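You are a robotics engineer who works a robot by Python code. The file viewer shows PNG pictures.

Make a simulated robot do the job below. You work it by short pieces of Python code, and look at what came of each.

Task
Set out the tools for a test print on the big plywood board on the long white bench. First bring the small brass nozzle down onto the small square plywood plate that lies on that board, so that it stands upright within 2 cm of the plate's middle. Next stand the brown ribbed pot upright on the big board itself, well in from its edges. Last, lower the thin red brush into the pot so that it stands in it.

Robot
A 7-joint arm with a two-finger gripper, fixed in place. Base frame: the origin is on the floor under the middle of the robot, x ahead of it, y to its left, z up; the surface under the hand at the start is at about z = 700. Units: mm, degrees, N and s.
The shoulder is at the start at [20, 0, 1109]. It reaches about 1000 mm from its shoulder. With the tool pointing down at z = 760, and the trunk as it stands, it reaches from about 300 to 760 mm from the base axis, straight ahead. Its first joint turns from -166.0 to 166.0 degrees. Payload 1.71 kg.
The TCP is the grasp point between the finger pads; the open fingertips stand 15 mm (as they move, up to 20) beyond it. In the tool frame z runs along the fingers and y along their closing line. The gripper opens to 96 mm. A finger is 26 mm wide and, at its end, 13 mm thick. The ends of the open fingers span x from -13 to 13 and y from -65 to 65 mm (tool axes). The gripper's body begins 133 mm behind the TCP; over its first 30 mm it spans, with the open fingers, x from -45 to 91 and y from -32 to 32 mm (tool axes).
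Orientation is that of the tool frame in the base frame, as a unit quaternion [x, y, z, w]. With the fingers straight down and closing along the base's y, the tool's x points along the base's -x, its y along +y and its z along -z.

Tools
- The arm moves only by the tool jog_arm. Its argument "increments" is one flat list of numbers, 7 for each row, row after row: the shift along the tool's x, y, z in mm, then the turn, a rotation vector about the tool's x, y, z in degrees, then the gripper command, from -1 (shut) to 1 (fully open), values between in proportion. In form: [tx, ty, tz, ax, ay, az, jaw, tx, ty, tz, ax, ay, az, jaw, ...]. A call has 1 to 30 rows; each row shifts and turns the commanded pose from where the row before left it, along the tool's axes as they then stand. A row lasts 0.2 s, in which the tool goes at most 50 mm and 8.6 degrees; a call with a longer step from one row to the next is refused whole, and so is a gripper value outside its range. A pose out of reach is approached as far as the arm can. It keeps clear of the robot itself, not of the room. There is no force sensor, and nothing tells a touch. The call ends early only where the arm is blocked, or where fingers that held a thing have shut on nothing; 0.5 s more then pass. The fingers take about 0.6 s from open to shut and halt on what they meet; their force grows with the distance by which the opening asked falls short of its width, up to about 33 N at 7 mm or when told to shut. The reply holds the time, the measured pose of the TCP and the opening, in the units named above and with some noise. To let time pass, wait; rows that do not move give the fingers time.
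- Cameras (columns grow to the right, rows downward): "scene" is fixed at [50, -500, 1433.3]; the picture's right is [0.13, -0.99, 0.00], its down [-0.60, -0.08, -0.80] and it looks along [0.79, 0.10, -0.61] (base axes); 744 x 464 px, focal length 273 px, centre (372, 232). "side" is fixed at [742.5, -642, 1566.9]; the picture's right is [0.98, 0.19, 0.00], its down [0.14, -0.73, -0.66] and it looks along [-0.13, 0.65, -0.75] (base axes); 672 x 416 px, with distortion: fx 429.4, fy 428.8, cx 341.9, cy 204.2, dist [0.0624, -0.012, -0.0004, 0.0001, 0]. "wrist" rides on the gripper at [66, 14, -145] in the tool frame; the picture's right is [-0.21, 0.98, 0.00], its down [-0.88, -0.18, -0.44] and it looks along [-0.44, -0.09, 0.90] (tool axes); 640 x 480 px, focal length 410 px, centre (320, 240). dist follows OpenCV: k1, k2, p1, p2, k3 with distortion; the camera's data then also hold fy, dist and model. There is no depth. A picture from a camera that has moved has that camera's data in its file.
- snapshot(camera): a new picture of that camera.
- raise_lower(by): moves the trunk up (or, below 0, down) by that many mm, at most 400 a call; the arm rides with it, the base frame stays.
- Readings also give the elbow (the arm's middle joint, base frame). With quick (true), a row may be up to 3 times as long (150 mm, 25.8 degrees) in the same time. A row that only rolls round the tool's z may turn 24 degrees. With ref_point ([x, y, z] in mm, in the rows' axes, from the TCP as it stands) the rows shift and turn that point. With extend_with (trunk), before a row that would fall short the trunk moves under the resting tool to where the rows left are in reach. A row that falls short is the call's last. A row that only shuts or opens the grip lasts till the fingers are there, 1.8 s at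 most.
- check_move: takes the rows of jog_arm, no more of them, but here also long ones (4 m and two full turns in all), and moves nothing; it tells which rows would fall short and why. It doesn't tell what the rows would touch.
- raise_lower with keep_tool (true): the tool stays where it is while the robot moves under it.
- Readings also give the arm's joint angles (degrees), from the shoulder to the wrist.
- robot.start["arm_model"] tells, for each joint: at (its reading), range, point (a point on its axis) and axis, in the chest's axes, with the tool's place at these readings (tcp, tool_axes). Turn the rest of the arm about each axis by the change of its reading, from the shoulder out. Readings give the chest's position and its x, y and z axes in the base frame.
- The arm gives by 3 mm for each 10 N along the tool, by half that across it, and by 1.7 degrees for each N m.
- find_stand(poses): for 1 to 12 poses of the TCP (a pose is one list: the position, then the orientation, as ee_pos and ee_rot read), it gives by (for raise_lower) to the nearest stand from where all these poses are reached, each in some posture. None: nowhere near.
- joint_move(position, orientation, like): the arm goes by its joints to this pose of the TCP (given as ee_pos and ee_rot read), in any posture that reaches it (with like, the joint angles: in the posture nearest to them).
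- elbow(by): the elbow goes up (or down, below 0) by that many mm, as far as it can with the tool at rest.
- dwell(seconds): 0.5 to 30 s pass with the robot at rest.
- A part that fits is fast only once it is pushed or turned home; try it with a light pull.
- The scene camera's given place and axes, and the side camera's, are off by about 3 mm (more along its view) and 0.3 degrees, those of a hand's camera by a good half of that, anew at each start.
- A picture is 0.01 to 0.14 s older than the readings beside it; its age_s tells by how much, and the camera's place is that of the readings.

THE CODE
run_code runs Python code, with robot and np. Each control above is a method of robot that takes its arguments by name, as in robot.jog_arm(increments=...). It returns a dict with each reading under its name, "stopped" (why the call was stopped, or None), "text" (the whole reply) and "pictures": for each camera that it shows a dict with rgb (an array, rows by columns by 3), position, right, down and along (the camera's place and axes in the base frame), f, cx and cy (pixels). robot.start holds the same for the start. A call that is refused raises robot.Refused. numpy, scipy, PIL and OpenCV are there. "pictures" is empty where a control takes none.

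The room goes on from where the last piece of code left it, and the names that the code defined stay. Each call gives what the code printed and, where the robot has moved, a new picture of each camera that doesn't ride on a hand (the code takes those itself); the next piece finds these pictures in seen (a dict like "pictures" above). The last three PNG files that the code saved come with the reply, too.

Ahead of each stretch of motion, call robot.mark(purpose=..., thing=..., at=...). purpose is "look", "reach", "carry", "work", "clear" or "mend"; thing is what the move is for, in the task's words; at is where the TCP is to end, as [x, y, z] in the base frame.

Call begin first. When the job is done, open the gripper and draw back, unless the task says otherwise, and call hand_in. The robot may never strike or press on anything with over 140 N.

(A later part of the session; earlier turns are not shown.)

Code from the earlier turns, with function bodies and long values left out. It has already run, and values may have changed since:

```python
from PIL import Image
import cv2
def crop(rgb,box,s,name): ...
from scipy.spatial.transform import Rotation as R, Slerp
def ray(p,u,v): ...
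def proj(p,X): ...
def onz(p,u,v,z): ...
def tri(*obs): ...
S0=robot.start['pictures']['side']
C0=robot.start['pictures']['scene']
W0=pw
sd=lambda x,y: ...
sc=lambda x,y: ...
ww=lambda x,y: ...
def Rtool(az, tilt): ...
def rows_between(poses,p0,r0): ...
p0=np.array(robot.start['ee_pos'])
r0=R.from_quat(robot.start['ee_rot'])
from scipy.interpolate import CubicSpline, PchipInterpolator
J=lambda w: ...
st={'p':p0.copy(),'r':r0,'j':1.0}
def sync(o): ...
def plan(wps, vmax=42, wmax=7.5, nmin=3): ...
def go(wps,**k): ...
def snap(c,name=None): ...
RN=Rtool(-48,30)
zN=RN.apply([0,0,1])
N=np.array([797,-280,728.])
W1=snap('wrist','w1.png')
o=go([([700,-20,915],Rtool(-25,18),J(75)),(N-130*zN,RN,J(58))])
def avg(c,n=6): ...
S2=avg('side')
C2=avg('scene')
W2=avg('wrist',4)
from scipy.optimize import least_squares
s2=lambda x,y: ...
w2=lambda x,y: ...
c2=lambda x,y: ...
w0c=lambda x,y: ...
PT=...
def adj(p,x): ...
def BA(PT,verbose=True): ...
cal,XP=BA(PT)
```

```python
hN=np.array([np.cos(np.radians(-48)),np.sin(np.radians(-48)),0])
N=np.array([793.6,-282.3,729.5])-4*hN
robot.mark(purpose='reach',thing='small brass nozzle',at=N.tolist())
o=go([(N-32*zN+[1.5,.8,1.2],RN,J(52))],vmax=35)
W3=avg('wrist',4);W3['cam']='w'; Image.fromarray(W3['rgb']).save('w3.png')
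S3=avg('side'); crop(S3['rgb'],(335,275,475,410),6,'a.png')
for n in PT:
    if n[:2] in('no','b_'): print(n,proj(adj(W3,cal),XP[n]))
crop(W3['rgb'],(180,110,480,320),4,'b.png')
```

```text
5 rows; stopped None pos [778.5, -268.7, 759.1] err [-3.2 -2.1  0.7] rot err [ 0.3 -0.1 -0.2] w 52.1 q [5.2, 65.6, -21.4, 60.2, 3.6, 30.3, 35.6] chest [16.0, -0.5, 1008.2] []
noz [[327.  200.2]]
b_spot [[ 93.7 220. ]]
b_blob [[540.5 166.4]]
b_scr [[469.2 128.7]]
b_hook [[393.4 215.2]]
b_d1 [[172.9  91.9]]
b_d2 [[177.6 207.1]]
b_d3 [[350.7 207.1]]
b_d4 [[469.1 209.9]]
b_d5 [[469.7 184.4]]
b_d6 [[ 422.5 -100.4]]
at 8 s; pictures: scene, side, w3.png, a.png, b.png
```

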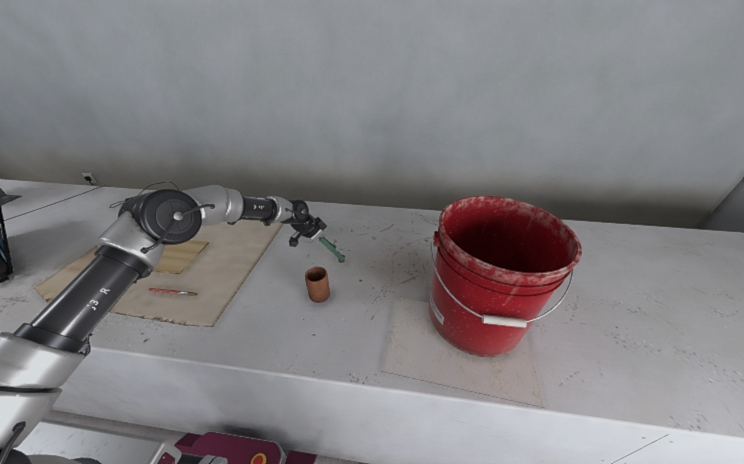

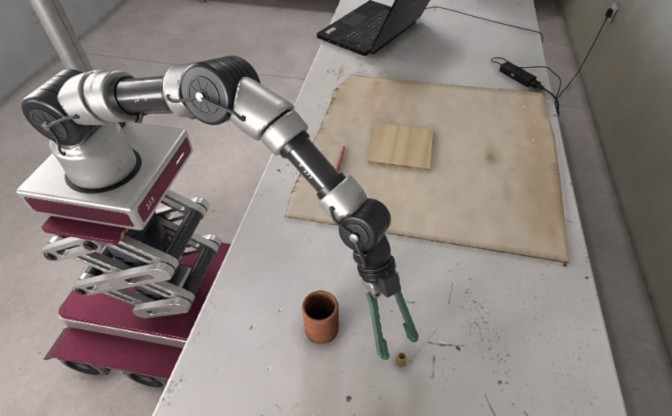

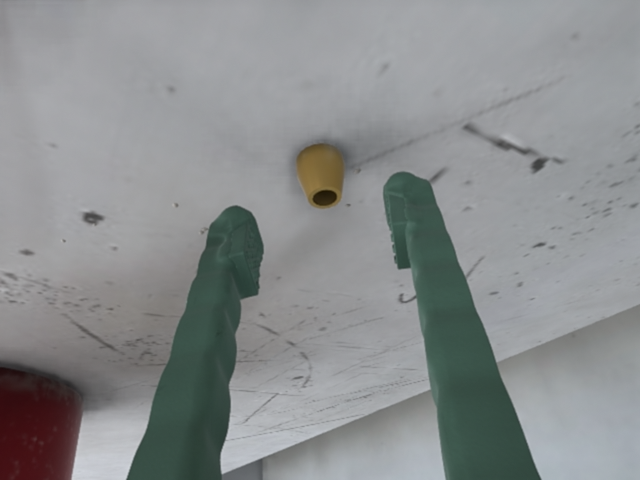

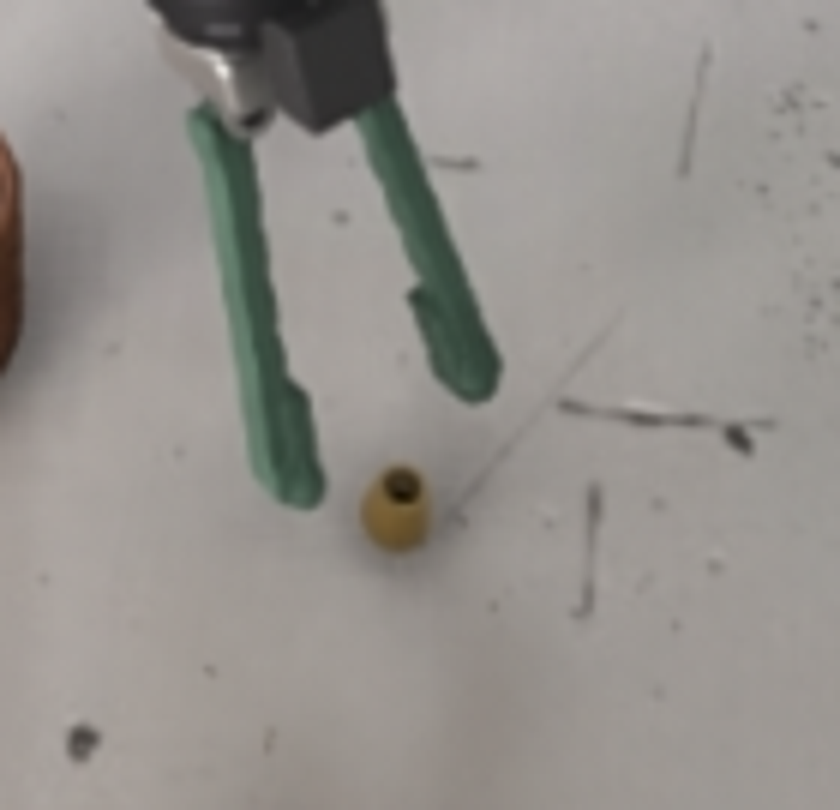

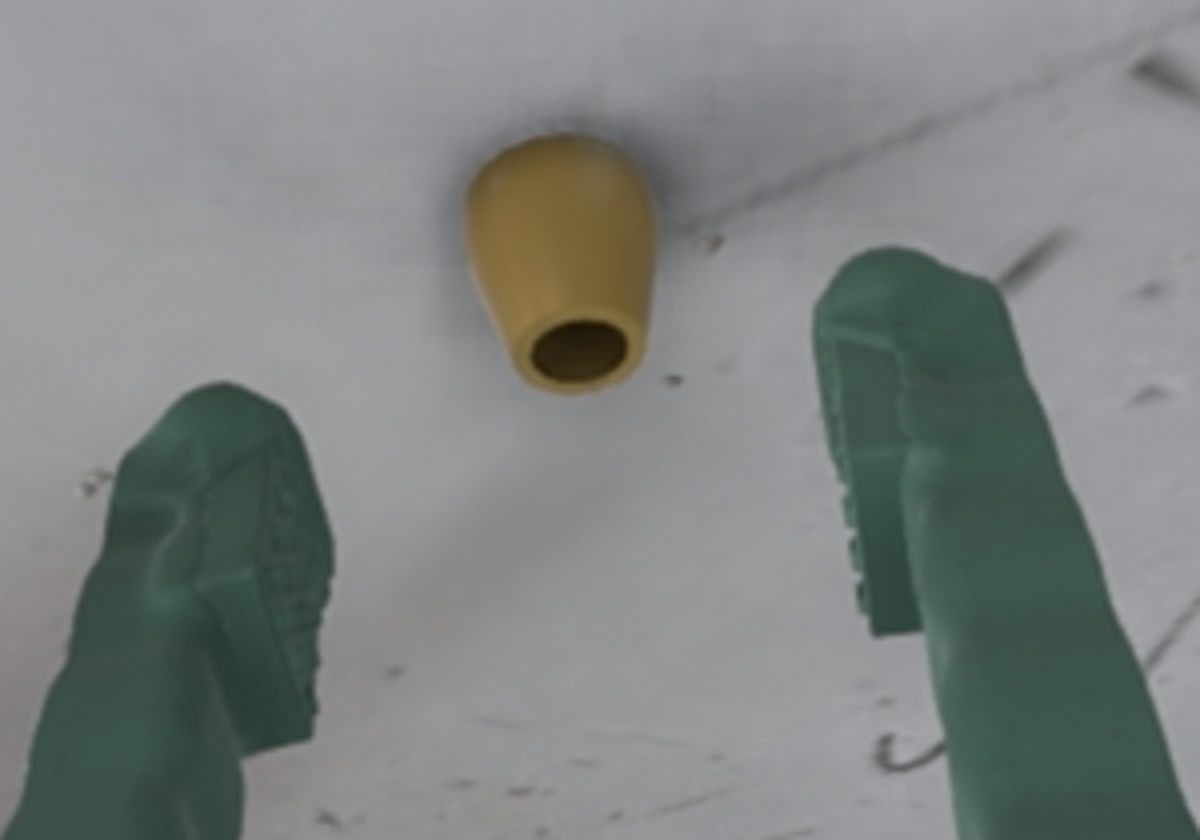

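```python
w3=lambda x,y:(W3,180+x/4,110+y/4)
def blob(p,u,v,r=5):
    g=cv2.GaussianBlur(p['rgb'].astype(float).mean(2),(0,0),.7)
    for _ in range(3):
        x0,y0=int(u),int(v); a=g[y0-r:y0+r+1,x0-r:x0+r+1]; d=np.clip(np.percentile(a,70)-a,0,None); d=np.clip(d-.4*d.max(),0,None)
        yy,xx=np.mgrid[y0-r:y0+r+1,x0-r:x0+r+1]; u,v=(d*xx).sum()/d.sum()+.5,(d*yy).sum()/d.sum()+.5
    return (p,u,v)
PT['noz'].append(w3(579,351))
for n,uv,r in [('b_spot',(92,218),14),('b_blob',(538,165),9),('b_d1',(171,90),6),('b_d2',(176,205),3),('b_d3',(348,205),3),('b_d4',(467,208),5),('b_d5',(468,182),5)]:
    b=blob(W3,*uv,r); print(n,b[1:]); PT[n].append(b)
cal,XP=BA(PT)
for n in ('noz','b_spot','b_blob','b_d1','b_d2','b_d3'): print(n,tri(*[q for q in PT[n] if q[0]['cam']=='w']))
pe=np.array(o['ee_pos']);re=R.from_quat(o['ee_rot'])
print('nozzle top in tool',re.inv().apply(XP['noz']-pe))
tips=np.array([[x,y,19] for y in(-33,33) for x in (-13,13)],float)
print((proj(adj(S0,cal),pe+re.apply(tips))-[335,275])*6)
print((proj(adj(W3,cal),pe+re.apply(tips))-[180,110])*4)
# pad corners on plane y=+-25
for uv,y in [((254,568),-24.5),((313,738),-24.5),((848,456),24.5),((874,637),24.5),((275,440),-27.5),((835,332),27.5)]:
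    oo,d=ray(adj(W3,cal),*w3(*uv)[1:]); oo=re.inv().apply(oo-pe); d=re.inv().apply(d)
    print(uv,[ (oo+d*(x-oo[0])/d[0]) for x in (9,-9)])
```

```text
b_spot (np.float64(92.37609723890212), np.float64(217.84076106867911))
b_blob (np.float64(538.7043894715526), np.float64(164.42690342964585))
b_d1 (np.float64(171.47800997420967), np.float64(89.54526006067873))
b_d2 (np.float64(176.7881127654498), np.float64(205.24564886412574))
b_d3 (np.float64(348.46088298697947), np.float64(205.10040809646955))
b_d4 (np.float64(467.21759641195985), np.float64(208.81172230378877))
b_d5 (np.float64(468.0039291328617), np.float64(182.73545299332076))
cost 15.164836085202957 63 [-0.56, 0.05, -1.48, -0.15, -0.01, 0.12, -0.63, 1.54, -2.01, -0.39, -0.1, -0.06, 0.33, -0.06, -0.41, 0.25, -0.35, -0.18]
noz [ 792.9 -283.9  725.9] [1.9 1.9 2. ]
b_spot [ 701.9 -374.9  702. ] [1.8 1.9 2.1]
b_blob [ 906.1 -233.9  700. ] [2.2 2.  2.2]
b_scr [ 847.2 -233.8  700.5] [2.  1.9 2.3]
b_hook [ 857.6 -303.8  700.2] [2.1 2.  2.2]
b_d1 [ 717.6 -276.4  701.3] [1.7 1.9 2.2]
b_d2 [ 739.1 -345.6  702.3] [1.8 1.9 2.1]
b_d3 [ 827.4 -307.4  700.9] [2.  2.  2.1]
b_d4 [ 898.7 -279.6  700.2] [2.1 2.  2.1]
b_d5 [ 879.6 -262.2  700.5] [2.1 2.  2.1]
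b_d6 [ 762.8 -179.4  702.7] [2.1 2.2 3.2]
pl_nr [641.3 278.1 712.7] [2.2 1.8 3.1]
pl_fr [818.7 278.5 714.8] [2.7 2.1 3.1]
pl_fl [819.7 457.4 714.2] [2.9 2.7 3.7]
br_tip [560.1 151.3 714.2] [2.  1.6 2.9]
br_end [558.6 328.5 715.7] [2.1 1.8 3.3]
corner [458.9  36.  707.3] [1.9 1.6 2.9]
noz (array([ 798.3, -289. ,  721. ]), array([0.5, 0.5]))
b_spot (array([ 703.9, -374.8,  702.8]), array([0.7, 0.7]))
b_blob (array([ 913.3, -236.1,  697. ]), array([0.2, 0.2]))
b_d1 (array([ 718.8, -274.3,  705.2]), array([0.4, 0.4]))
b_d2 (array([ 741.1, -346.3,  702.5]), array([0.5, 0.5]))
b_d3 (array([ 834.4, -313.7,  694.9]), array([0.5, 0.5]))
nozzle top in tool [-1.7  0.4 39.2]
[[324.  509.3]
 [281.2 465.8]
 [489.2 406.5]
 [443.1 366.8]]
[[308.1 566. ]
 [241.2 351.4]
 [897.9 457.8]
 [868.4 227.6]]
(254, 568) [array([  9. , -24.8, -25.1]), array([ -9. , -37. ,  12.6])]
(313, 738) [array([  9. , -15.8, -52.4]), array([ -9. , -25.1, -23.4])]
(848, 456) [array([  9. ,  23.8, -24.7]), array([-9. , 27.2, 13.3])]
(874, 637) [array([  9. ,  21.3, -52. ]), array([ -9. ,  24. , -22.8])]
(275, 440) [array([  9. , -27.7,   2.3]), array([ -9. , -40.7,  48.8])]
(835, 332) [array([ 9. , 26.7,  2.4]), array([-9. , 31.1, 49.1])]
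at 8 s; pictures: none, as the robot has not moved
```

```python
def adj2(p,y):
    q=dict(p); M=np.stack([p['right'],p['down'],p['along']],1)
    q['position']=p['position']+y[:3]; M=M@R.from_rotvec(y[3:],degrees=True).as_matrix(); q['right'],q['down'],q['along']=M.T; return q
def BA(PT,show=None):
    names=list(PT); X0=np.concatenate([tri(*PT[n])[0] for n in names]); m=18+len(X0)
    ws=list({id(q[0]) for n in names for q in PT[n] if q[0]['cam']=='w'})
    sig=np.array([3,3,5,.3,.3,.3]*2+[1.7,1.7,2.5,.17,.17,.17]); sw=np.array([.5,.5,.5,.12,.12,.12]*len(ws))
    bi=[18+3*k+2 for k,n in enumerate(names) if n.startswith('b_')]
    def res(x):
        out=list(x[:18]/sig)+list(x[m:]/sw)+list((x[bi]-x[bi].mean())/.7); cache={}
        for k,n in enumerate(names):
            for p,u,v in PT[n]:
                if id(p) not in cache:
                    q=adj(p,x)
                    if p['cam']=='w': i=m+6*ws.index(id(p)); q=adj2(q,x[i:i+6])
                    cache[id(p)]=q
                out+=list((proj(cache[id(p)],x[18+3*k:21+3*k])[0]-[u,v])/(0.6 if p['cam']=='w' else 0.35))
        return np.array(out)
    r=least_squares(res,np.r_[np.zeros(18),X0,np.zeros(len(sw))],loss='soft_l1',f_scale=2)
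    sdv=np.sqrt(np.diag(np.linalg.inv(r.jac.T@r.jac)))
    print('cost',r.cost,len(r.fun)-len(r.x),np.round(r.x[:18],2).tolist(),np.round(r.x[m:],2).reshape(-1,6).tolist())
    for k,n in enumerate(names):
        if show is None or n.startswith(show): print(n,r.x[18+3*k:21+3*k],sdv[18+3*k:21+3*k])
    return r.x[:18],{n:r.x[18+3*k:21+3*k] for k,n in enumerate(names)}
cal,XP=BA(PT)
print(robot.snapshot(camera='wrist').keys())
print(re.inv().apply(W3['position']-pe))
```

```text
cost 11.776342433435147 73 [-0.64, 1.23, 0.33, 0.0, 0.08, 0.04, -1.61, 1.6, -2.15, -0.28, -0.12, -0.04, 0.87, -0.34, -0.75, 0.04, -0.12, 0.03] [[-0.08, -0.04, -0.27, 0.05, -0.06, 0.05], [-0.05, -0.05, -0.06, 0.02, -0.02, -0.02], [0.22, 0.08, 0.26, -0.04, 0.05, 0.03], [-0.03, -0.0, 0.11, -0.01, -0.02, -0.05]]
noz [ 793.7 -282.3  727.8] [1.9 1.9 2.2]
b_spot [ 703.5 -372.9  703.2] [1.9 2.  2.2]
b_blob [ 906.4 -232.6  702.9] [2.2 2.  2.3]
b_scr [ 847.6 -232.5  702.9] [2.1 1.9 2.3]
b_hook [ 858.1 -302.1  702.7] [2.1 2.  2.3]
b_d1 [ 719.1 -274.7  703. ] [1.8 1.9 2.3]
b_d2 [ 740.5 -343.9  703.6] [1.9 2.  2.3]
b_d3 [ 828.2 -305.8  703. ] [2.  2.  2.3]
b_d4 [ 899.1 -278.1  702.9] [2.2 2.  2.3]
b_d5 [ 880.1 -260.8  703. ] [2.2 2.  2.3]
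b_d6 [ 764.1 -177.2  703.2] [2.  2.  2.3]
pl_nr [642.5 280.1 714.1] [2.2 2.  3.2]
pl_fr [819.8 280.2 716.7] [2.7 2.3 3.1]
pl_fl [821.1 459.2 716.7] [2.9 2.8 3.6]
br_tip [561.3 153.6 714.9] [2.  1.9 3. ]
br_end [559.9 330.5 716.9] [2.1 2.  3.4]
corner [460.5  38.6 707.2] [1.9 1.8 3. ]
dict_keys(['stopped', 'text', 'taken', 'pictures'])
[  65.    12.7 -142.7]
at 8 s; pictures: none, as the robot has not moved
```

```python
def camR(p): return R.from_matrix(np.stack([p['right'],p['down'],p['along']],1))
Rm=r0.inv()*camR(W0); tm=r0.inv().apply(W0['position']-p0)
def tcp_of(p):
    r=camR(p)*Rm.inv(); return p['position']-r.apply(tm),r
print(tm,tcp_of(W2)[0],tcp_of(W3)[0],st['p'])
N=np.array([793.7,-282.3,727.5])-4*hN
e=tcp_of(W3)[0]-st['p']; print('e',e)
st['p']=tcp_of(W3)[0]
o=go([(N,RN,J(48))],vmax=14,nmin=4)
W4=avg('wrist',3);W4['cam']='w'; print(tcp_of(W4)[0],N)
crop(W4['rgb'],(180,130,480,340),3,'b.png')
S4=avg('side'); crop(S4['rgb'],(365,320,440,390),10,'a.png')
C4=avg('scene'); crop(C4['rgb'],(315,235,365,280),14,'c.png')
```

```text
[  65.2   12.6 -144.3] [ 752.3 -232.1  839.3] [ 779.3 -269.5  757.9] [ 781.7 -266.6  758.4]
e [-2.4 -2.8 -0.5]
5 rows; stopped None pos [791.9, -278.4, 729.4] err [0.9 0.9 1.9] rot err [ 0.3  0.  -0.2] w 48.9 q [6.7, 71.0, -21.1, 53.3, 3.9, 31.9, 36.0] chest [16.0, -0.4, 1008.2] []
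[ 792.4 -277.4  729.4] [ 791.  -279.3  727.5]
at 9 s; pictures: scene, side, b.png, a.png, c.png
```

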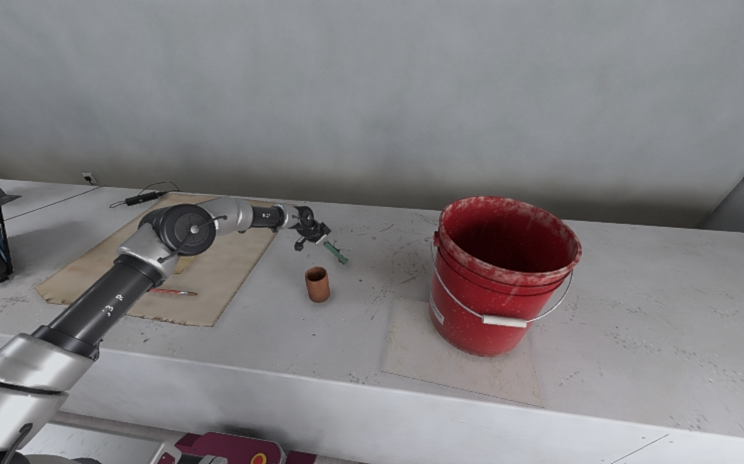

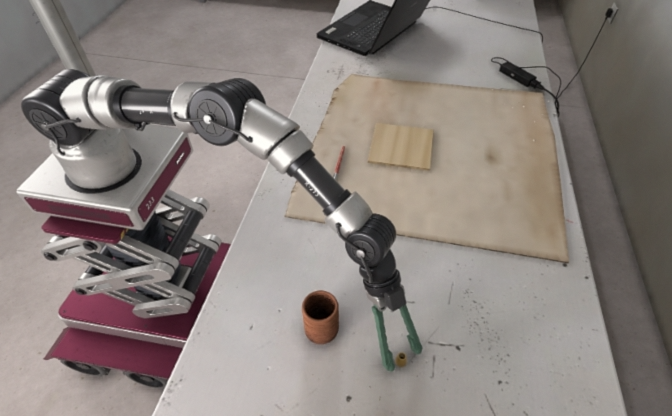

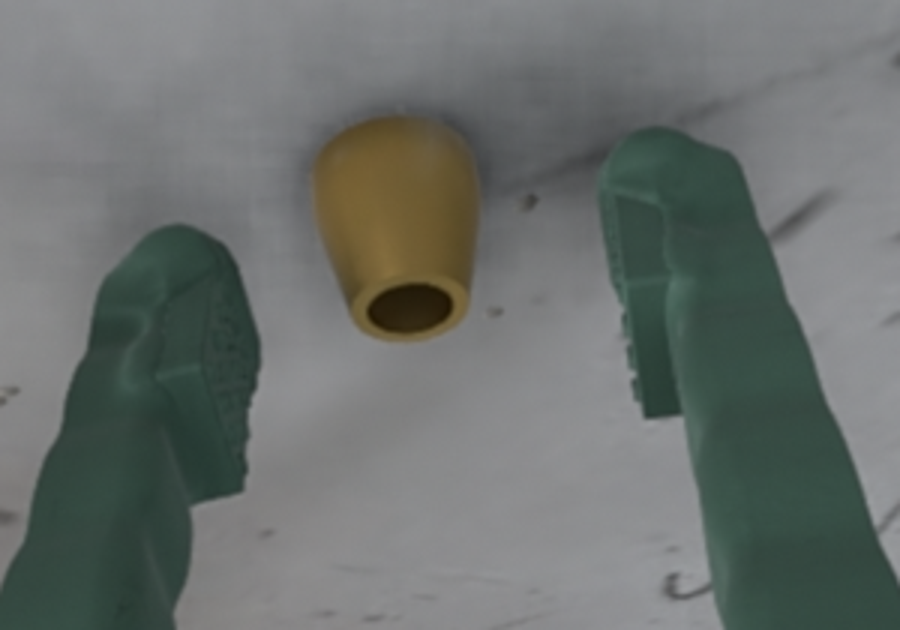

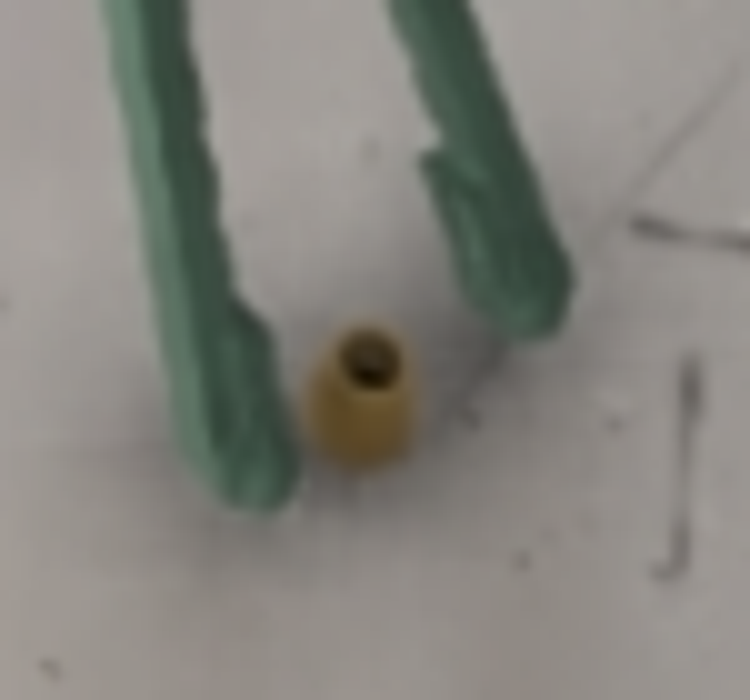

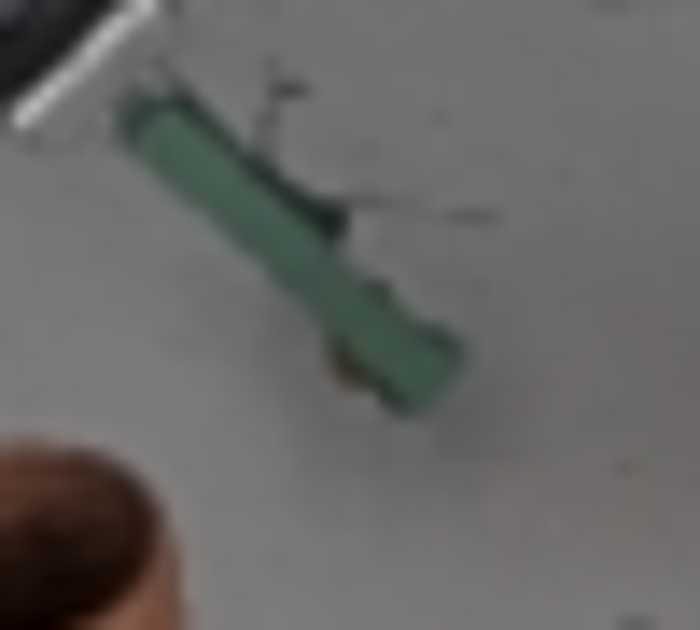

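```python
st['p']=N-e
w4=lambda x,y:(W4,180+x/3,130+y/3)
PT['noz'].append(w4(410,308)); PT['b_d3'].append(w4(495,312))
for n,r in [('b_spot',16),('b_blob',10),('b_d1',7),('b_d2',4)]:
    uv=proj(adj(W4,cal),XP[n])[0]; b=blob(W4,*uv,r); print(n,uv,b[1:]); PT[n].append(b)
cal,XP=BA(PT,('noz','b_d3'))
pe,re=tcp_of(W4); print(re.inv().apply(XP['noz']-pe))
yN=RN.apply([0,1,0])
def raw(poses):
    rows=rows_between(poses,st['p'],st['r'])
    o=robot.jog_arm(increments=rows)
    st['p'],st['r'],st['j']=np.array(poses[-1][0],float),poses[-1][1],poses[-1][2]
    print('stopped',o['stopped'],'pos',o['ee_pos'],'err',np.array(o['ee_pos'])-st['p'],'rot err',(R.from_quat(o['ee_rot'])*st['r'].inv()).as_rotvec(degrees=True),'w',o['gripper_width'])
    return o
G=st['p']-2.2*yN+[0,0,-1.3]
o=raw([(G,RN,J(38)),(G,RN,J(28)),(G,RN,J(15))])
W5=avg('wrist',3);W5['cam']='w'; print(tcp_of(W5)[0])
crop(W5['rgb'],(180,130,480,340),3,'b.png')
S4=avg('side'); crop(S4['rgb'],(365,320,440,390),10,'a.png')
```

```text
b_spot [ 53.5 249.9] (np.float64(51.85040636819581), np.float64(250.25411887484046))
b_blob [562.5 189.1] (np.float64(562.5556119438656), np.float64(188.95438216104424))
b_d1 [131.  109.2] (np.float64(130.07265287020587), np.float64(109.10261396379893))
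b_d2 [148.9 235.7] (np.float64(148.17250877635712), np.float64(236.1043417454282))
cost 12.610183268592827 85 [-0.68, 1.33, 0.91, 0.02, 0.08, 0.05, -1.8, 1.52, -1.97, -0.28, -0.13, -0.04, 0.82, -0.25, -0.77, 0.04, -0.11, 0.04] [[-0.11, -0.01, -0.24, 0.05, -0.07, 0.05], [0.1, -0.12, -0.11, 0.01, 0.04, 0.02], [-0.05, -0.05, -0.06, 0.02, -0.03, -0.02], [0.15, 0.17, 0.36, -0.04, 0.03, 0.03], [-0.03, -0.0, 0.11, -0.01, -0.02, -0.05]]
noz [ 793.5 -282.1  728.1] [1.9 1.9 2. ]
b_d3 [ 827.8 -305.6  703.4] [1.9 1.9 2.1]
[-3.  -2.3  3.2]
stopped None pos [789.8, -279.0, 728.0] err [-2.  -1.   1.3] rot err [ 0.   0.3 -0. ] w 18.0
[ 790.9 -278.   728.3]
at 11 s; pictures: scene, side, b.png, a.png
```

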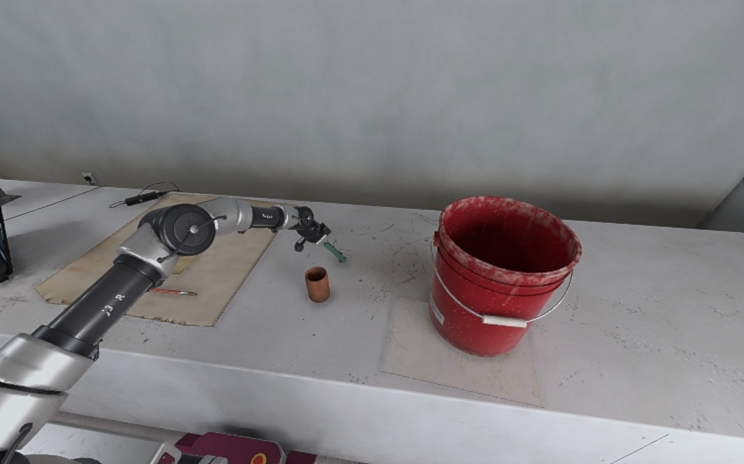

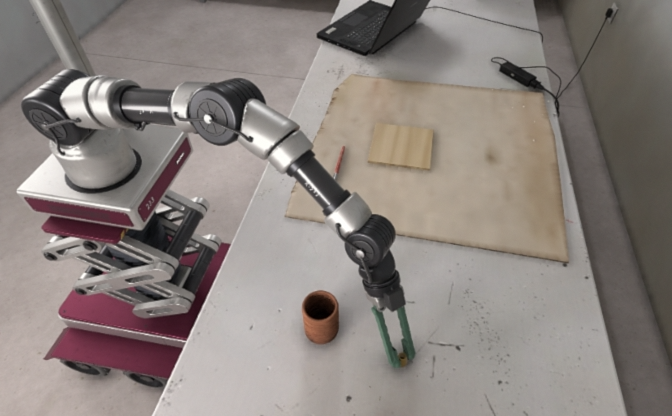

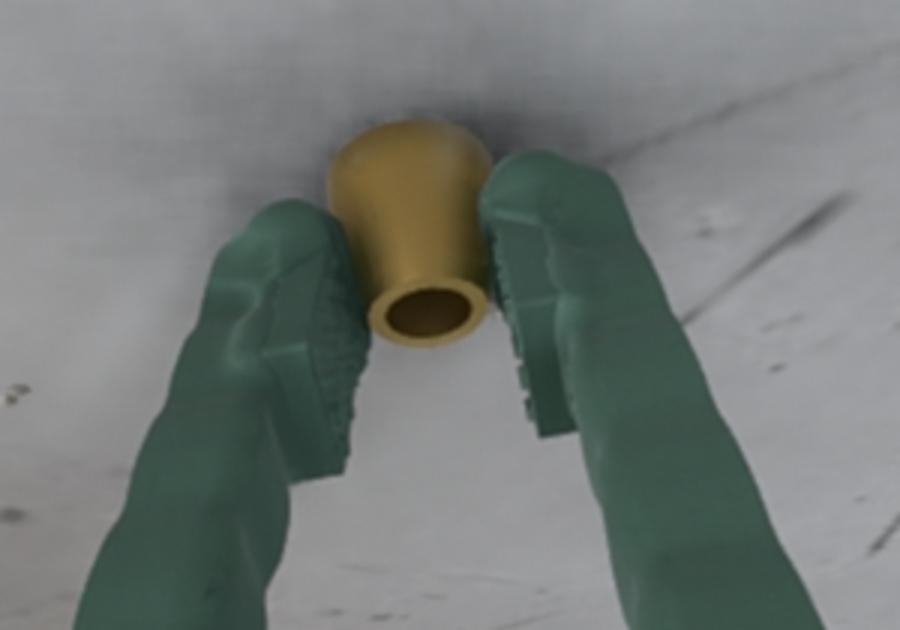

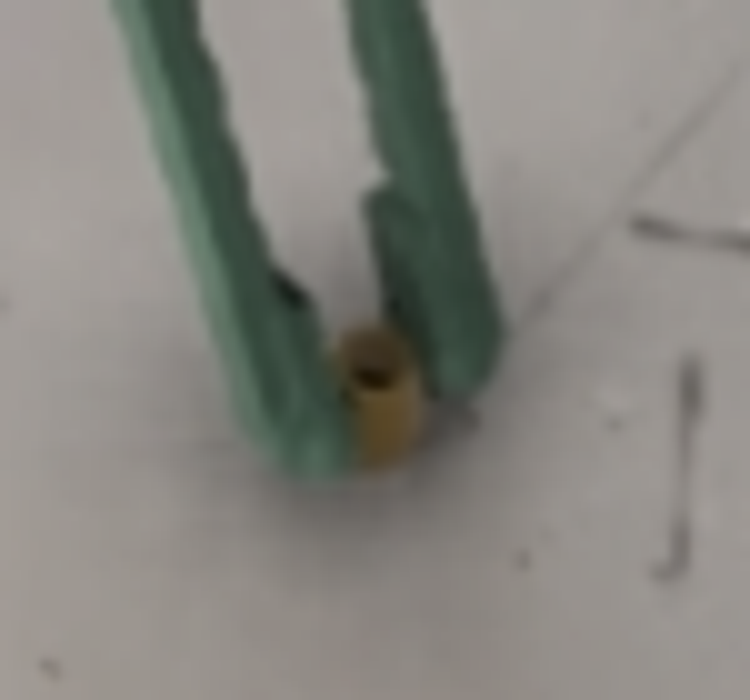

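```python
PC=(XP['pl_nr']+XP['pl_fl'])/2; print(PC)
azP=15; RP=Rtool(azP,30); hP=np.array([np.cos(np.radians(azP)),np.sin(np.radians(azP)),0])
NP=PC-4.5*hP; NP[2]=PC[2]+25
robot.mark(purpose='carry',thing='small brass nozzle',at=NP.tolist())
j=J(15)
o=go([(G+[-2,4,45],RN,j),([775,-180,825],Rtool(-40,30),j),([740,250,825],Rtool(5,30),j),(NP+[0,0,28],RP,j)])
W6=avg('wrist',3);W6['cam']='w'; print(tcp_of(W6)[0]); Image.fromarray(W6['rgb']).resize((1280,960),Image.BICUBIC).save('w.png')
S6=avg('side'); crop(S6['rgb'],(340,90,460,190),8,'a.png')
for n in ('pl_nr','pl_fr','pl_fl'): print(n,proj(adj(W6,cal),XP[n])*2)
```

```text
[731.7 369.6 715.6]
20 rows; stopped None pos [725.4, 365.6, 771.1] err [-2.  -2.9  2.5] rot err [ 0.  -0.1  0.1] w 18.0 q [-34.2, 59.5, -7.2, 68.6, -6.9, 22.7, 22.7] chest [15.9, -0.4, 1008.2] []
[723.8 367.  772.4]
pl_nr [[  29.8 -200.2]]
pl_fr [[325.5 504.6]]
pl_fl [[868.1 484.3]]
at 15 s; pictures: scene, side, w.png, a.png
```

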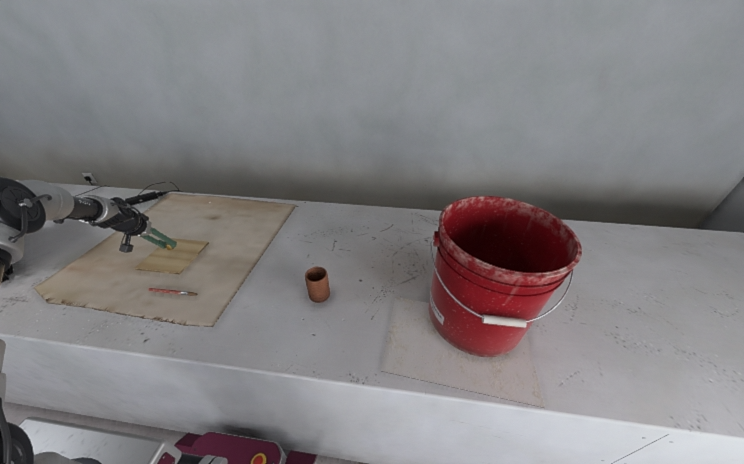

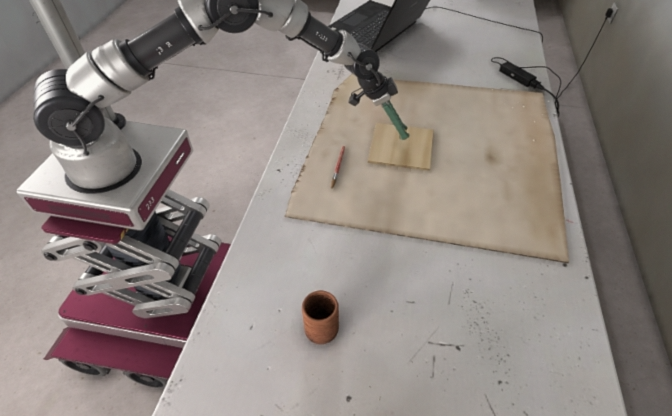

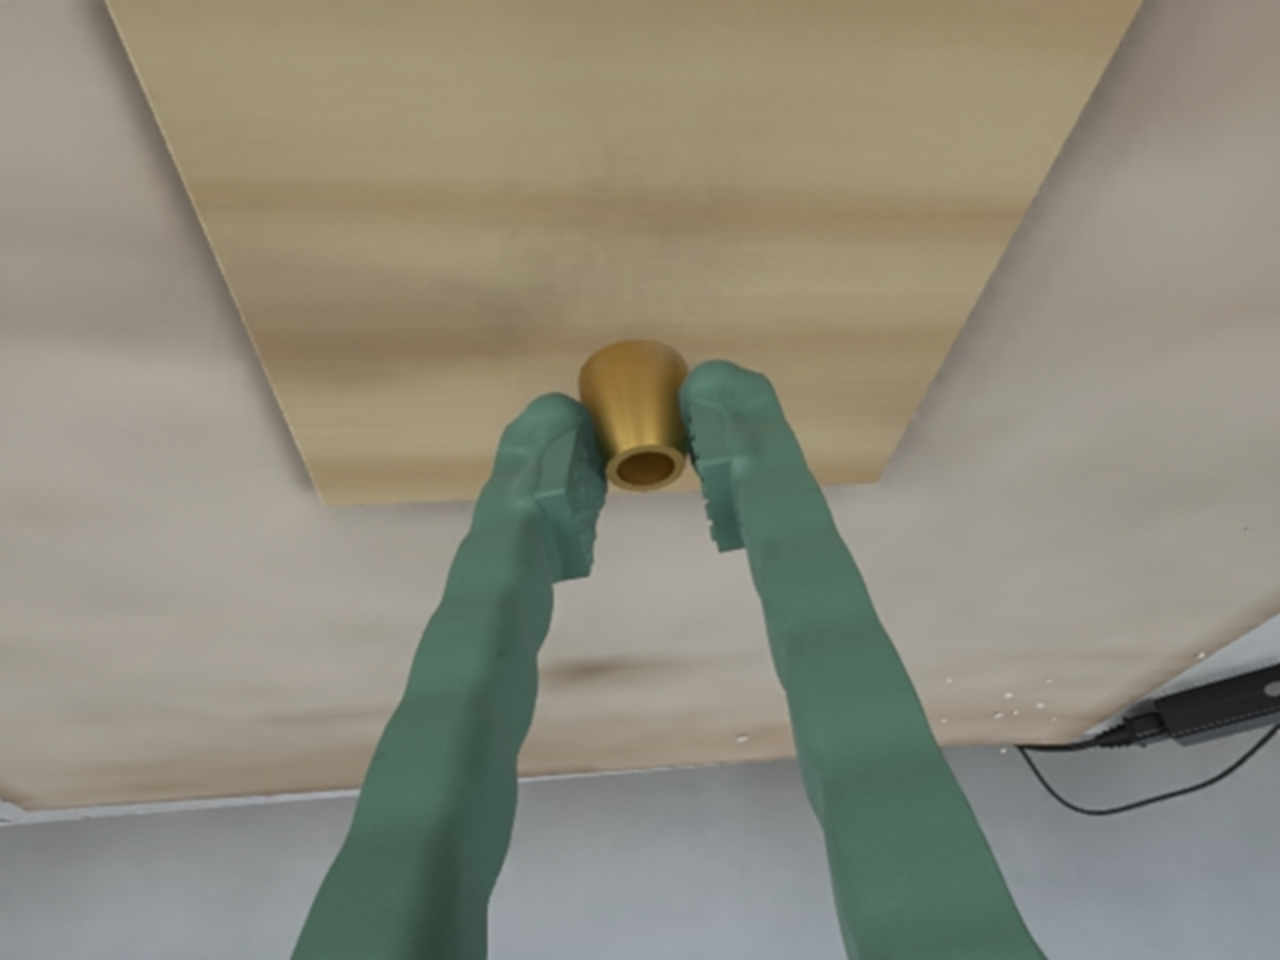

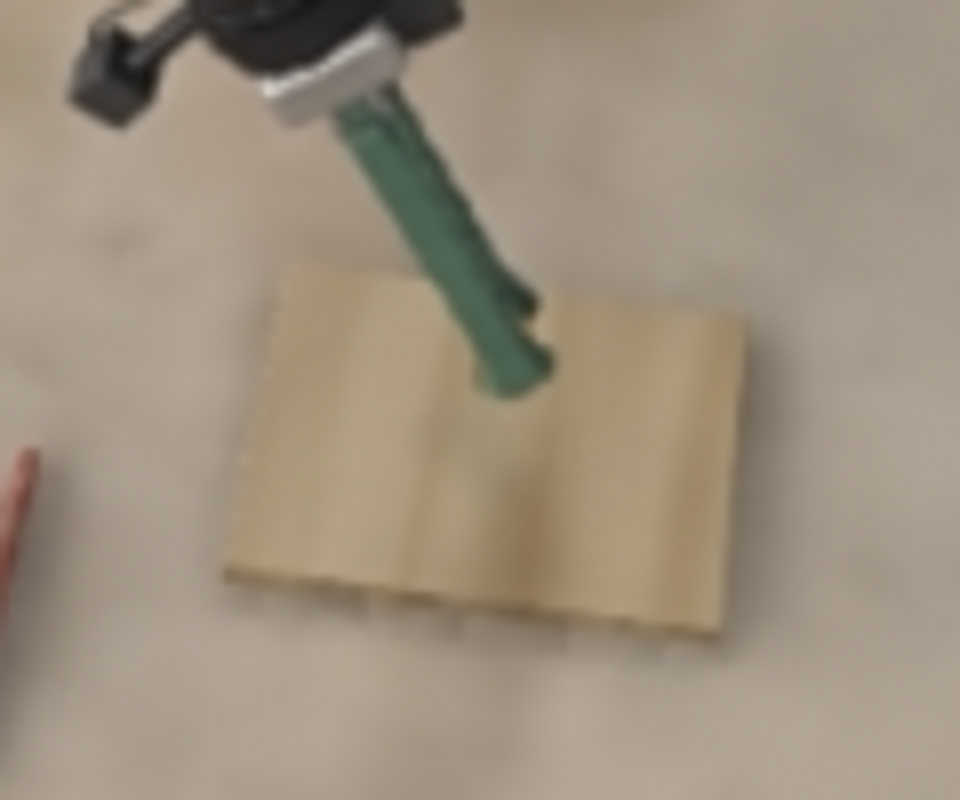

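```python
s6=lambda x,y:(S0,340+x/8,90+y/8)
PT['pl_nr']=[s6(224,567),sc(297,316),w0c(523,266),(W1,301,269.5)]
PT['pl_fr']=[s6(721,628),sc(443,158),ww(331,338.5),(W1,334,392.5),(W6,162,252.7)]
PT['pl_fl']=[s6(748,316),sc(244,140),w0c(981,537),(W6,439,241.2)]
cal,XP=BA(PT,('noz','b_d3','pl','br','co'))
for n in ('pl_fr','pl_fl'): print(n,tri(*[q for q in PT[n] if q[0]['cam']=='w']))
A6=adj(W6,cal)
for z in (714,717,720,723):
    print(z,[onz(A6,u/2,v/2,z) for u,v in[(324,505),(878,482),(107,0),(1143,0)]],[onz(adj(W0,cal),*q[1:],z) for q in (w0c(523,266),ww(331,338.5),w0c(981,537))])
```

```text
cost 14.580148323047151 89 [-0.84, 1.74, 2.01, 0.03, -0.04, 0.01, -1.75, 1.59, -1.72, -0.37, -0.18, -0.08, -0.48, -1.43, -1.12, 0.1, -0.13, 0.03] [[-0.08, -0.03, -0.24, 0.04, -0.07, 0.04], [0.06, -0.07, -0.08, 0.01, 0.04, 0.01], [-0.13, -0.03, -0.05, 0.03, -0.03, 0.0], [0.14, 0.2, 0.39, -0.04, 0.04, 0.02], [-0.13, 0.03, 0.18, 0.02, -0.0, -0.09], [0.21, -0.11, -0.1, -0.01, -0.04, 0.02]]
noz [ 791.8 -281.6  727.2] [1.6 1.4 2. ]
b_d3 [ 826.  -305.1  702.5] [1.7 1.4 2. ]
pl_nr [639.3 279.5 716.1] [1.7 1.6 2.3]
pl_fr [816.2 279.1 717.6] [2.  1.6 2. ]
pl_fl [817.2 459.3 717.2] [2.3 2.2 2.2]
br_tip [558.9 152.9 715.2] [1.6 1.5 2.2]
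br_end [557.4 329.6 717.4] [1.6 1.6 2.5]
corner [458.3  38.1 707.5] [1.6 1.4 2.4]
pl_fr (array([817.8, 280.6, 719.1]), array([0.5, 0.6, 0.2]))
pl_fl (array([819.8, 460.2, 718.6]), array([1.3, 1.3]))
714 [array([821.5, 277.6, 714. ]), array([821.5, 462.3, 714. ]), array([667.9, 277.8, 714. ]), array([662.1, 461.5, 714. ])] [array([640. , 279.5, 714. ]), array([818.6, 278.2, 714. ]), array([821.5, 459. , 714. ])]
717 [array([817. , 278.9, 717. ]), array([817., 460., 717.]), array([666.5, 279.2, 717. ]), array([660.8, 459.2, 717. ])] [array([638.7, 279.9, 717. ]), array([816.2, 278.6, 717. ]), array([819. , 458.2, 717. ])]
720 [array([812.5, 280.3, 720. ]), array([812.5, 457.7, 720. ]), array([665. , 280.5, 720. ]), array([659.5, 456.9, 720. ])] [array([637.4, 280.3, 720. ]), array([813.7, 279. , 720. ]), array([816.5, 457.5, 720. ])]
723 [array([808. , 281.6, 723. ]), array([808. , 455.4, 723. ]), array([663.5, 281.9, 723. ]), array([658.1, 454.6, 723. ])] [array([636.1, 280.8, 723. ]), array([811.3, 279.4, 723. ]), array([814.1, 456.8, 723. ])]
at 15 s; pictures: none, as the robot has not moved
```

```python
robot.mark(purpose='carry',thing='small brass nozzle',at=[724,368,742.5])
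o=go([(st['p']+[-.5,1.2,-28.5],RP,j)],vmax=10,nmin=5)
W7=avg('wrist',3);W7['cam']='w'; print(tcp_of(W7)[0])
crop(W7['rgb'],(180,130,480,340),3,'b.png')
S7=avg('side'); crop(S7['rgb'],(340,90,460,190),8,'a.png')
for w_ in (W5,W6,W7): print(blob(w_,323,234,11)[1:])
```

```text
5 rows; stopped None pos [726.2, 370.2, 742.0] err [-0.7  0.5  1.9] rot err [ 0.1 -0.   0.1] w 18.0 q [-34.6, 62.6, -7.6, 67.4, -6.7, 20.8, 23.4] chest [15.9, -0.3, 1008.2] []
[725.2 370.1 743.5]
(np.float64(323.37701721414135), np.float64(233.65482753404987))
(np.float64(323.73555021826854), np.float64(232.87565796596155))
(np.float64(323.6416942110645), np.float64(233.4958440015212))
at 16 s; pictures: scene, side, b.png, a.png
```

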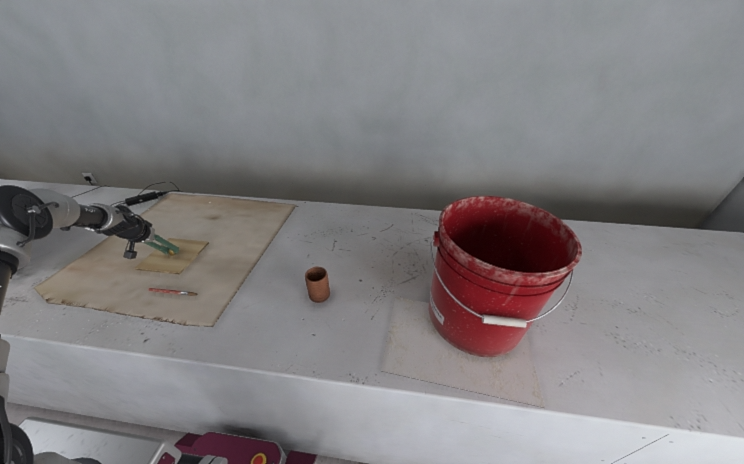

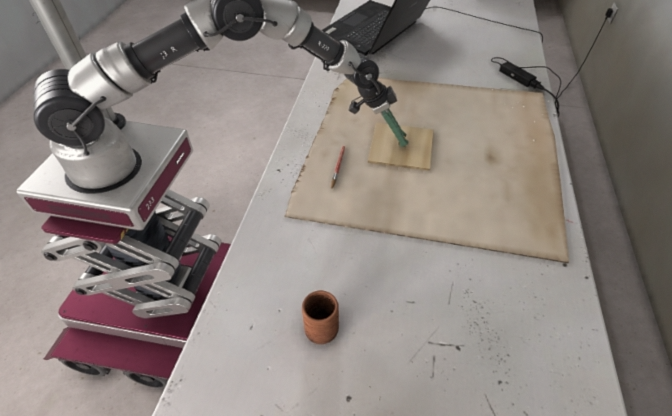

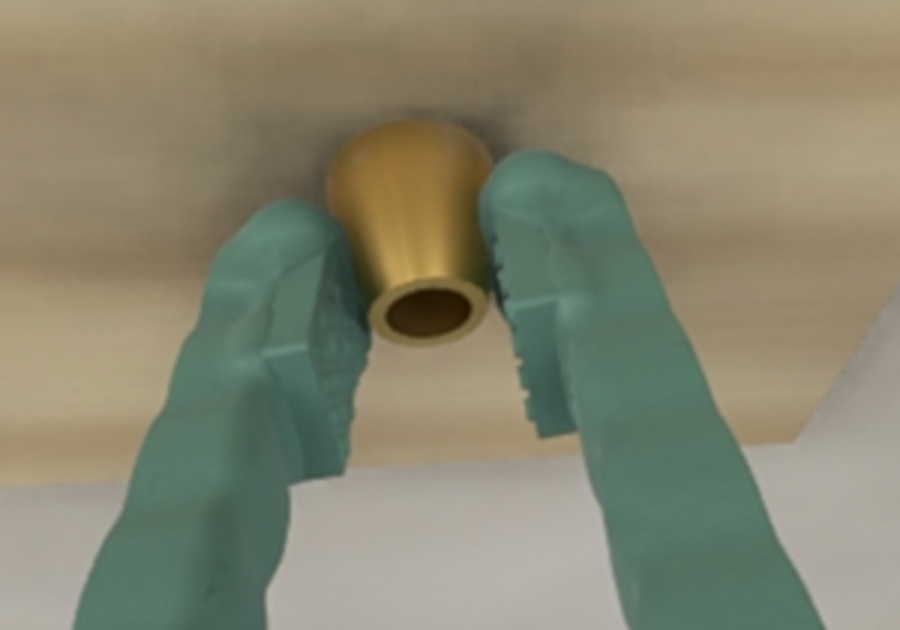

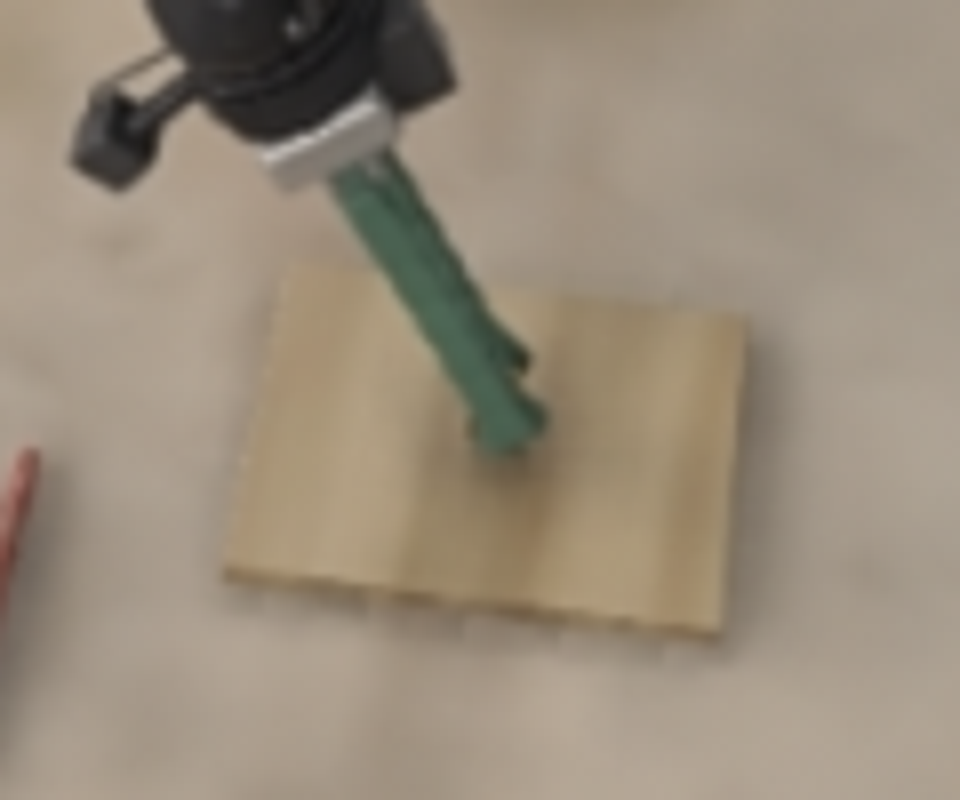

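```python
AS,AC,A2=adj(S0,cal),adj(C0,cal),adj(W2,cal)
sp=lambda x,y:(AS,290+x/8,280+y/8)
print(tri(sp(243,210),(AC,295+256/12,225+592/12)))
def circ(c,r,n=90):
    t=np.linspace(0,2*np.pi,n); return np.array(c)+r*np.stack([np.cos(t),np.sin(t),0*t],1)
def overlay(p,rgb,box,s,curves,name):
    im=Image.fromarray(rgb).crop(box); im=np.array(im.resize((im.width*s,im.height*s),Image.BICUBIC))
    for X in curves:
        for u in (proj(p,X)-box[:2])*s:
            if np.all(np.abs(u)<1e4): cv2.circle(im,(int(u[0]),int(u[1])),1,(0,255,255),-1)
    Image.fromarray(im).save(name)
# silhouette fit of a cylinder
sil=[(AS,290+x/8,280+y/8) for x,y in[(243,78),(140,122),(350,122),(96,215),(388,215),(110,360),(390,360),(245,514),(160,483),(340,480)]]
sil+=[(AC,295+x/12,225+y/12) for x,y in[(265,492),(120,600),(393,580),(160,830),(420,810),(285,934),(200,908),(380,897),(170,530),(350,517)]]
sil+=[(A2,u,v) for u,v in[(5,140),(35,133),(60,110),(70,85),(87,47),(104,2)]]
def res(x):
    out=[]
    for p,u,v in sil:
        pts=proj(p,np.r_[circ([x[0],x[1],x[2]],x[3]-2),circ([x[0],x[1],x[2]-3],x[3]),circ([x[0],x[1],715],x[4]),circ([x[0],x[1],703],x[5])]).astype(np.float32)
        out.append(cv2.pointPolygonTest(cv2.convexHull(pts),(float(u),float(v)),True)*(0.4 if p is A2 else 1))
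    return out
r=least_squares(res,[624,-250,802,36,36,33],diff_step=1e-3); print(r.x,r.fun); pot=r.x
cv=[circ(pot[:3],pot[3]),circ(pot[:3],pot[3]-6),circ([pot[0],pot[1],703],pot[5])]
overlay(AS,S2['rgb'],(290,280,350,350),10,cv,'a.png');overlay(AC,C2['rgb'],(295,255,345,310),12,cv,'b.png');overlay(A2,W2['rgb'],(0,0,160,160),4,cv,'c.png')
```

```text
(array([ 621. , -245.5,  800.4]), array([0.1, 0.1]))
[ 620.5 -245.1  802.3   36.    36.6   34.6] [-0.3  0.1  0.1  0.1  0.1 -0.2  0.3  0.  -0.4  0.2 -0.4  0.2 -0.   0.1
  0.3  0.1  0.1  0.2  0.1  0.   0.2 -0.1  0.   0.1 -0.4  0. ]
at 16 s; pictures: a.png, b.png, c.png
```

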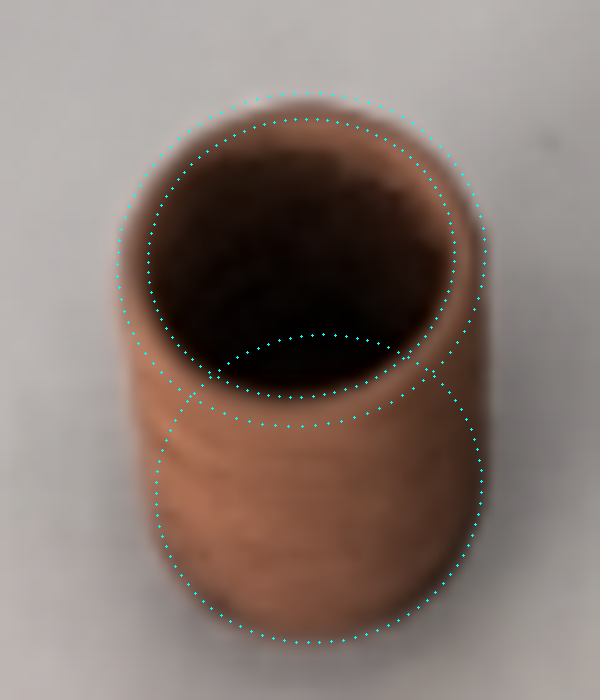

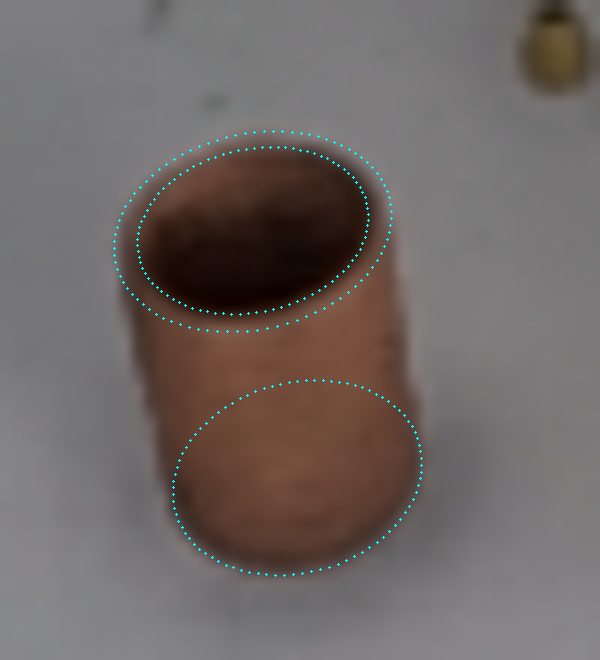

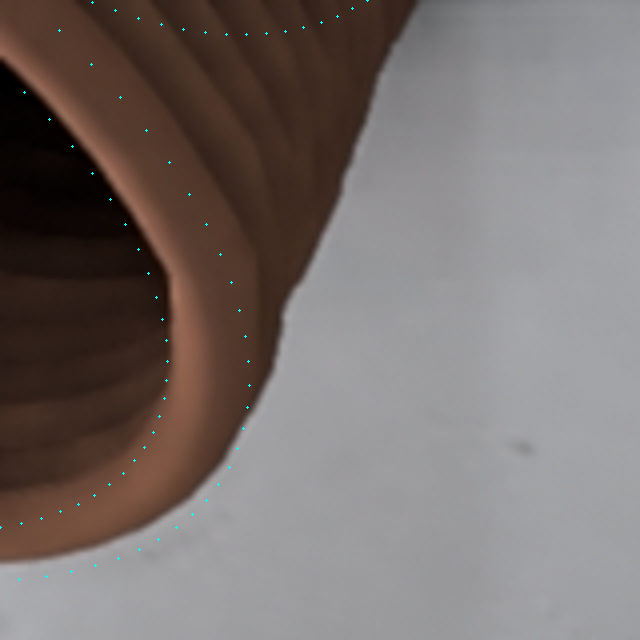

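```python
zP=RP.apply([0,0,1])
PP=np.array([710,195.,0])
base=[(st['p']-70*zP,RP,0),([660,100,880],Rtool(8,15),1),([620,-245,860],Rtool(0,0),1),([620,-245,772],Rtool(0,0),1),([620,-245,830],Rtool(0,0),0),
 (PP+[0,0,830],Rtool(40,0),0),(PP+[0,0,781],Rtool(40,0),0),(PP+[0,0,860],Rtool(40,0),1),([558,220,790],Rtool(90,0),0),([558,220,732],Rtool(90,0),0),([558,220,800],Rtool(90,0),0)]
for az in (110,125,140,155):
    print(az,robot.check_move(increments=rows_between(base+[([620,210,900],Rtool((90+az)/2,-35),0),(PP+[0,0,950],Rtool(az,-70),0),(PP+[10,-15,825],Rtool(az,-70),0)],st['p'],st['r']))['text'])
```

```text
110 every row is in reach
125 every row is in reach
140 every row is in reach
155 every row is in reach
at 16 s; pictures: scene, side
```

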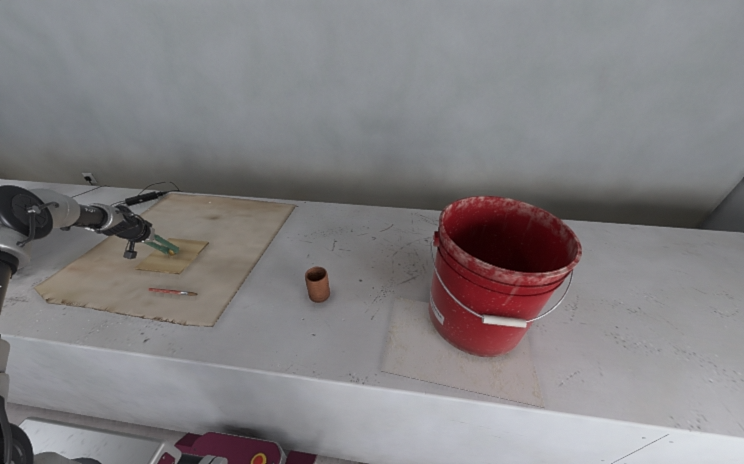

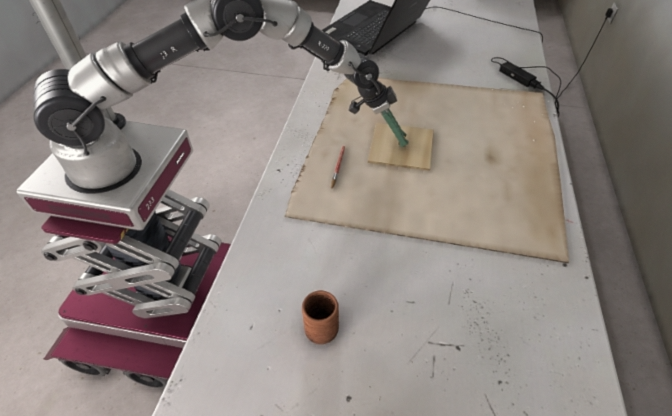

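```python
up=st['p']-55*zP
robot.mark(purpose='clear',thing='small brass nozzle',at=up.tolist())
p=st['p'].copy()
o=raw([(p,RP,J(28)),(p,RP,J(44)),(p-8*zP,RP,J(48)),(p-27*zP,RP,J(52)),(up,RP,J(56))])
robot.mark(purpose='reach',thing='brown ribbed pot',at=[620.5,-245,772])
RQ=Rtool(0,0)
o=go([([680,250,850],Rtool(12,23),J(70)),([630,-130,880],Rtool(2,3),1),([621.5,-245,845],RQ,1)])
W8=avg('wrist',3);W8['cam']='w'; print(tcp_of(W8)[0])
overlay(adj(W8,cal),W8['rgb'],(0,0,640,480),2,cv,'b.png')
S8=avg('side'); 
PC=(XP['pl_nr']+XP['pl_fl'])/2
overlay(AS,S8['rgb'],(340,90,460,190),8,[circ(PC,20,24),circ(PC+[0,0,25],.1,2)],'a.png')
```

```text
stopped None pos [700.2, 364.6, 789.7] err [-0.1  2.   2. ] rot err [ 0.  -0.2  0. ] w 56.0
18 rows; stopped None pos [618.0, -244.4, 847.2] err [-3.5  0.6  2.2] rot err [ 0.  -0.1  0. ] w 95.6 q [23.2, 46.8, 0.7, 74.3, -0.2, 57.9, -22.6] chest [15.8, -0.3, 1008.2] []
[ 617.  -243.1  848.2]
at 22 s; pictures: scene, side, b.png, a.png
```

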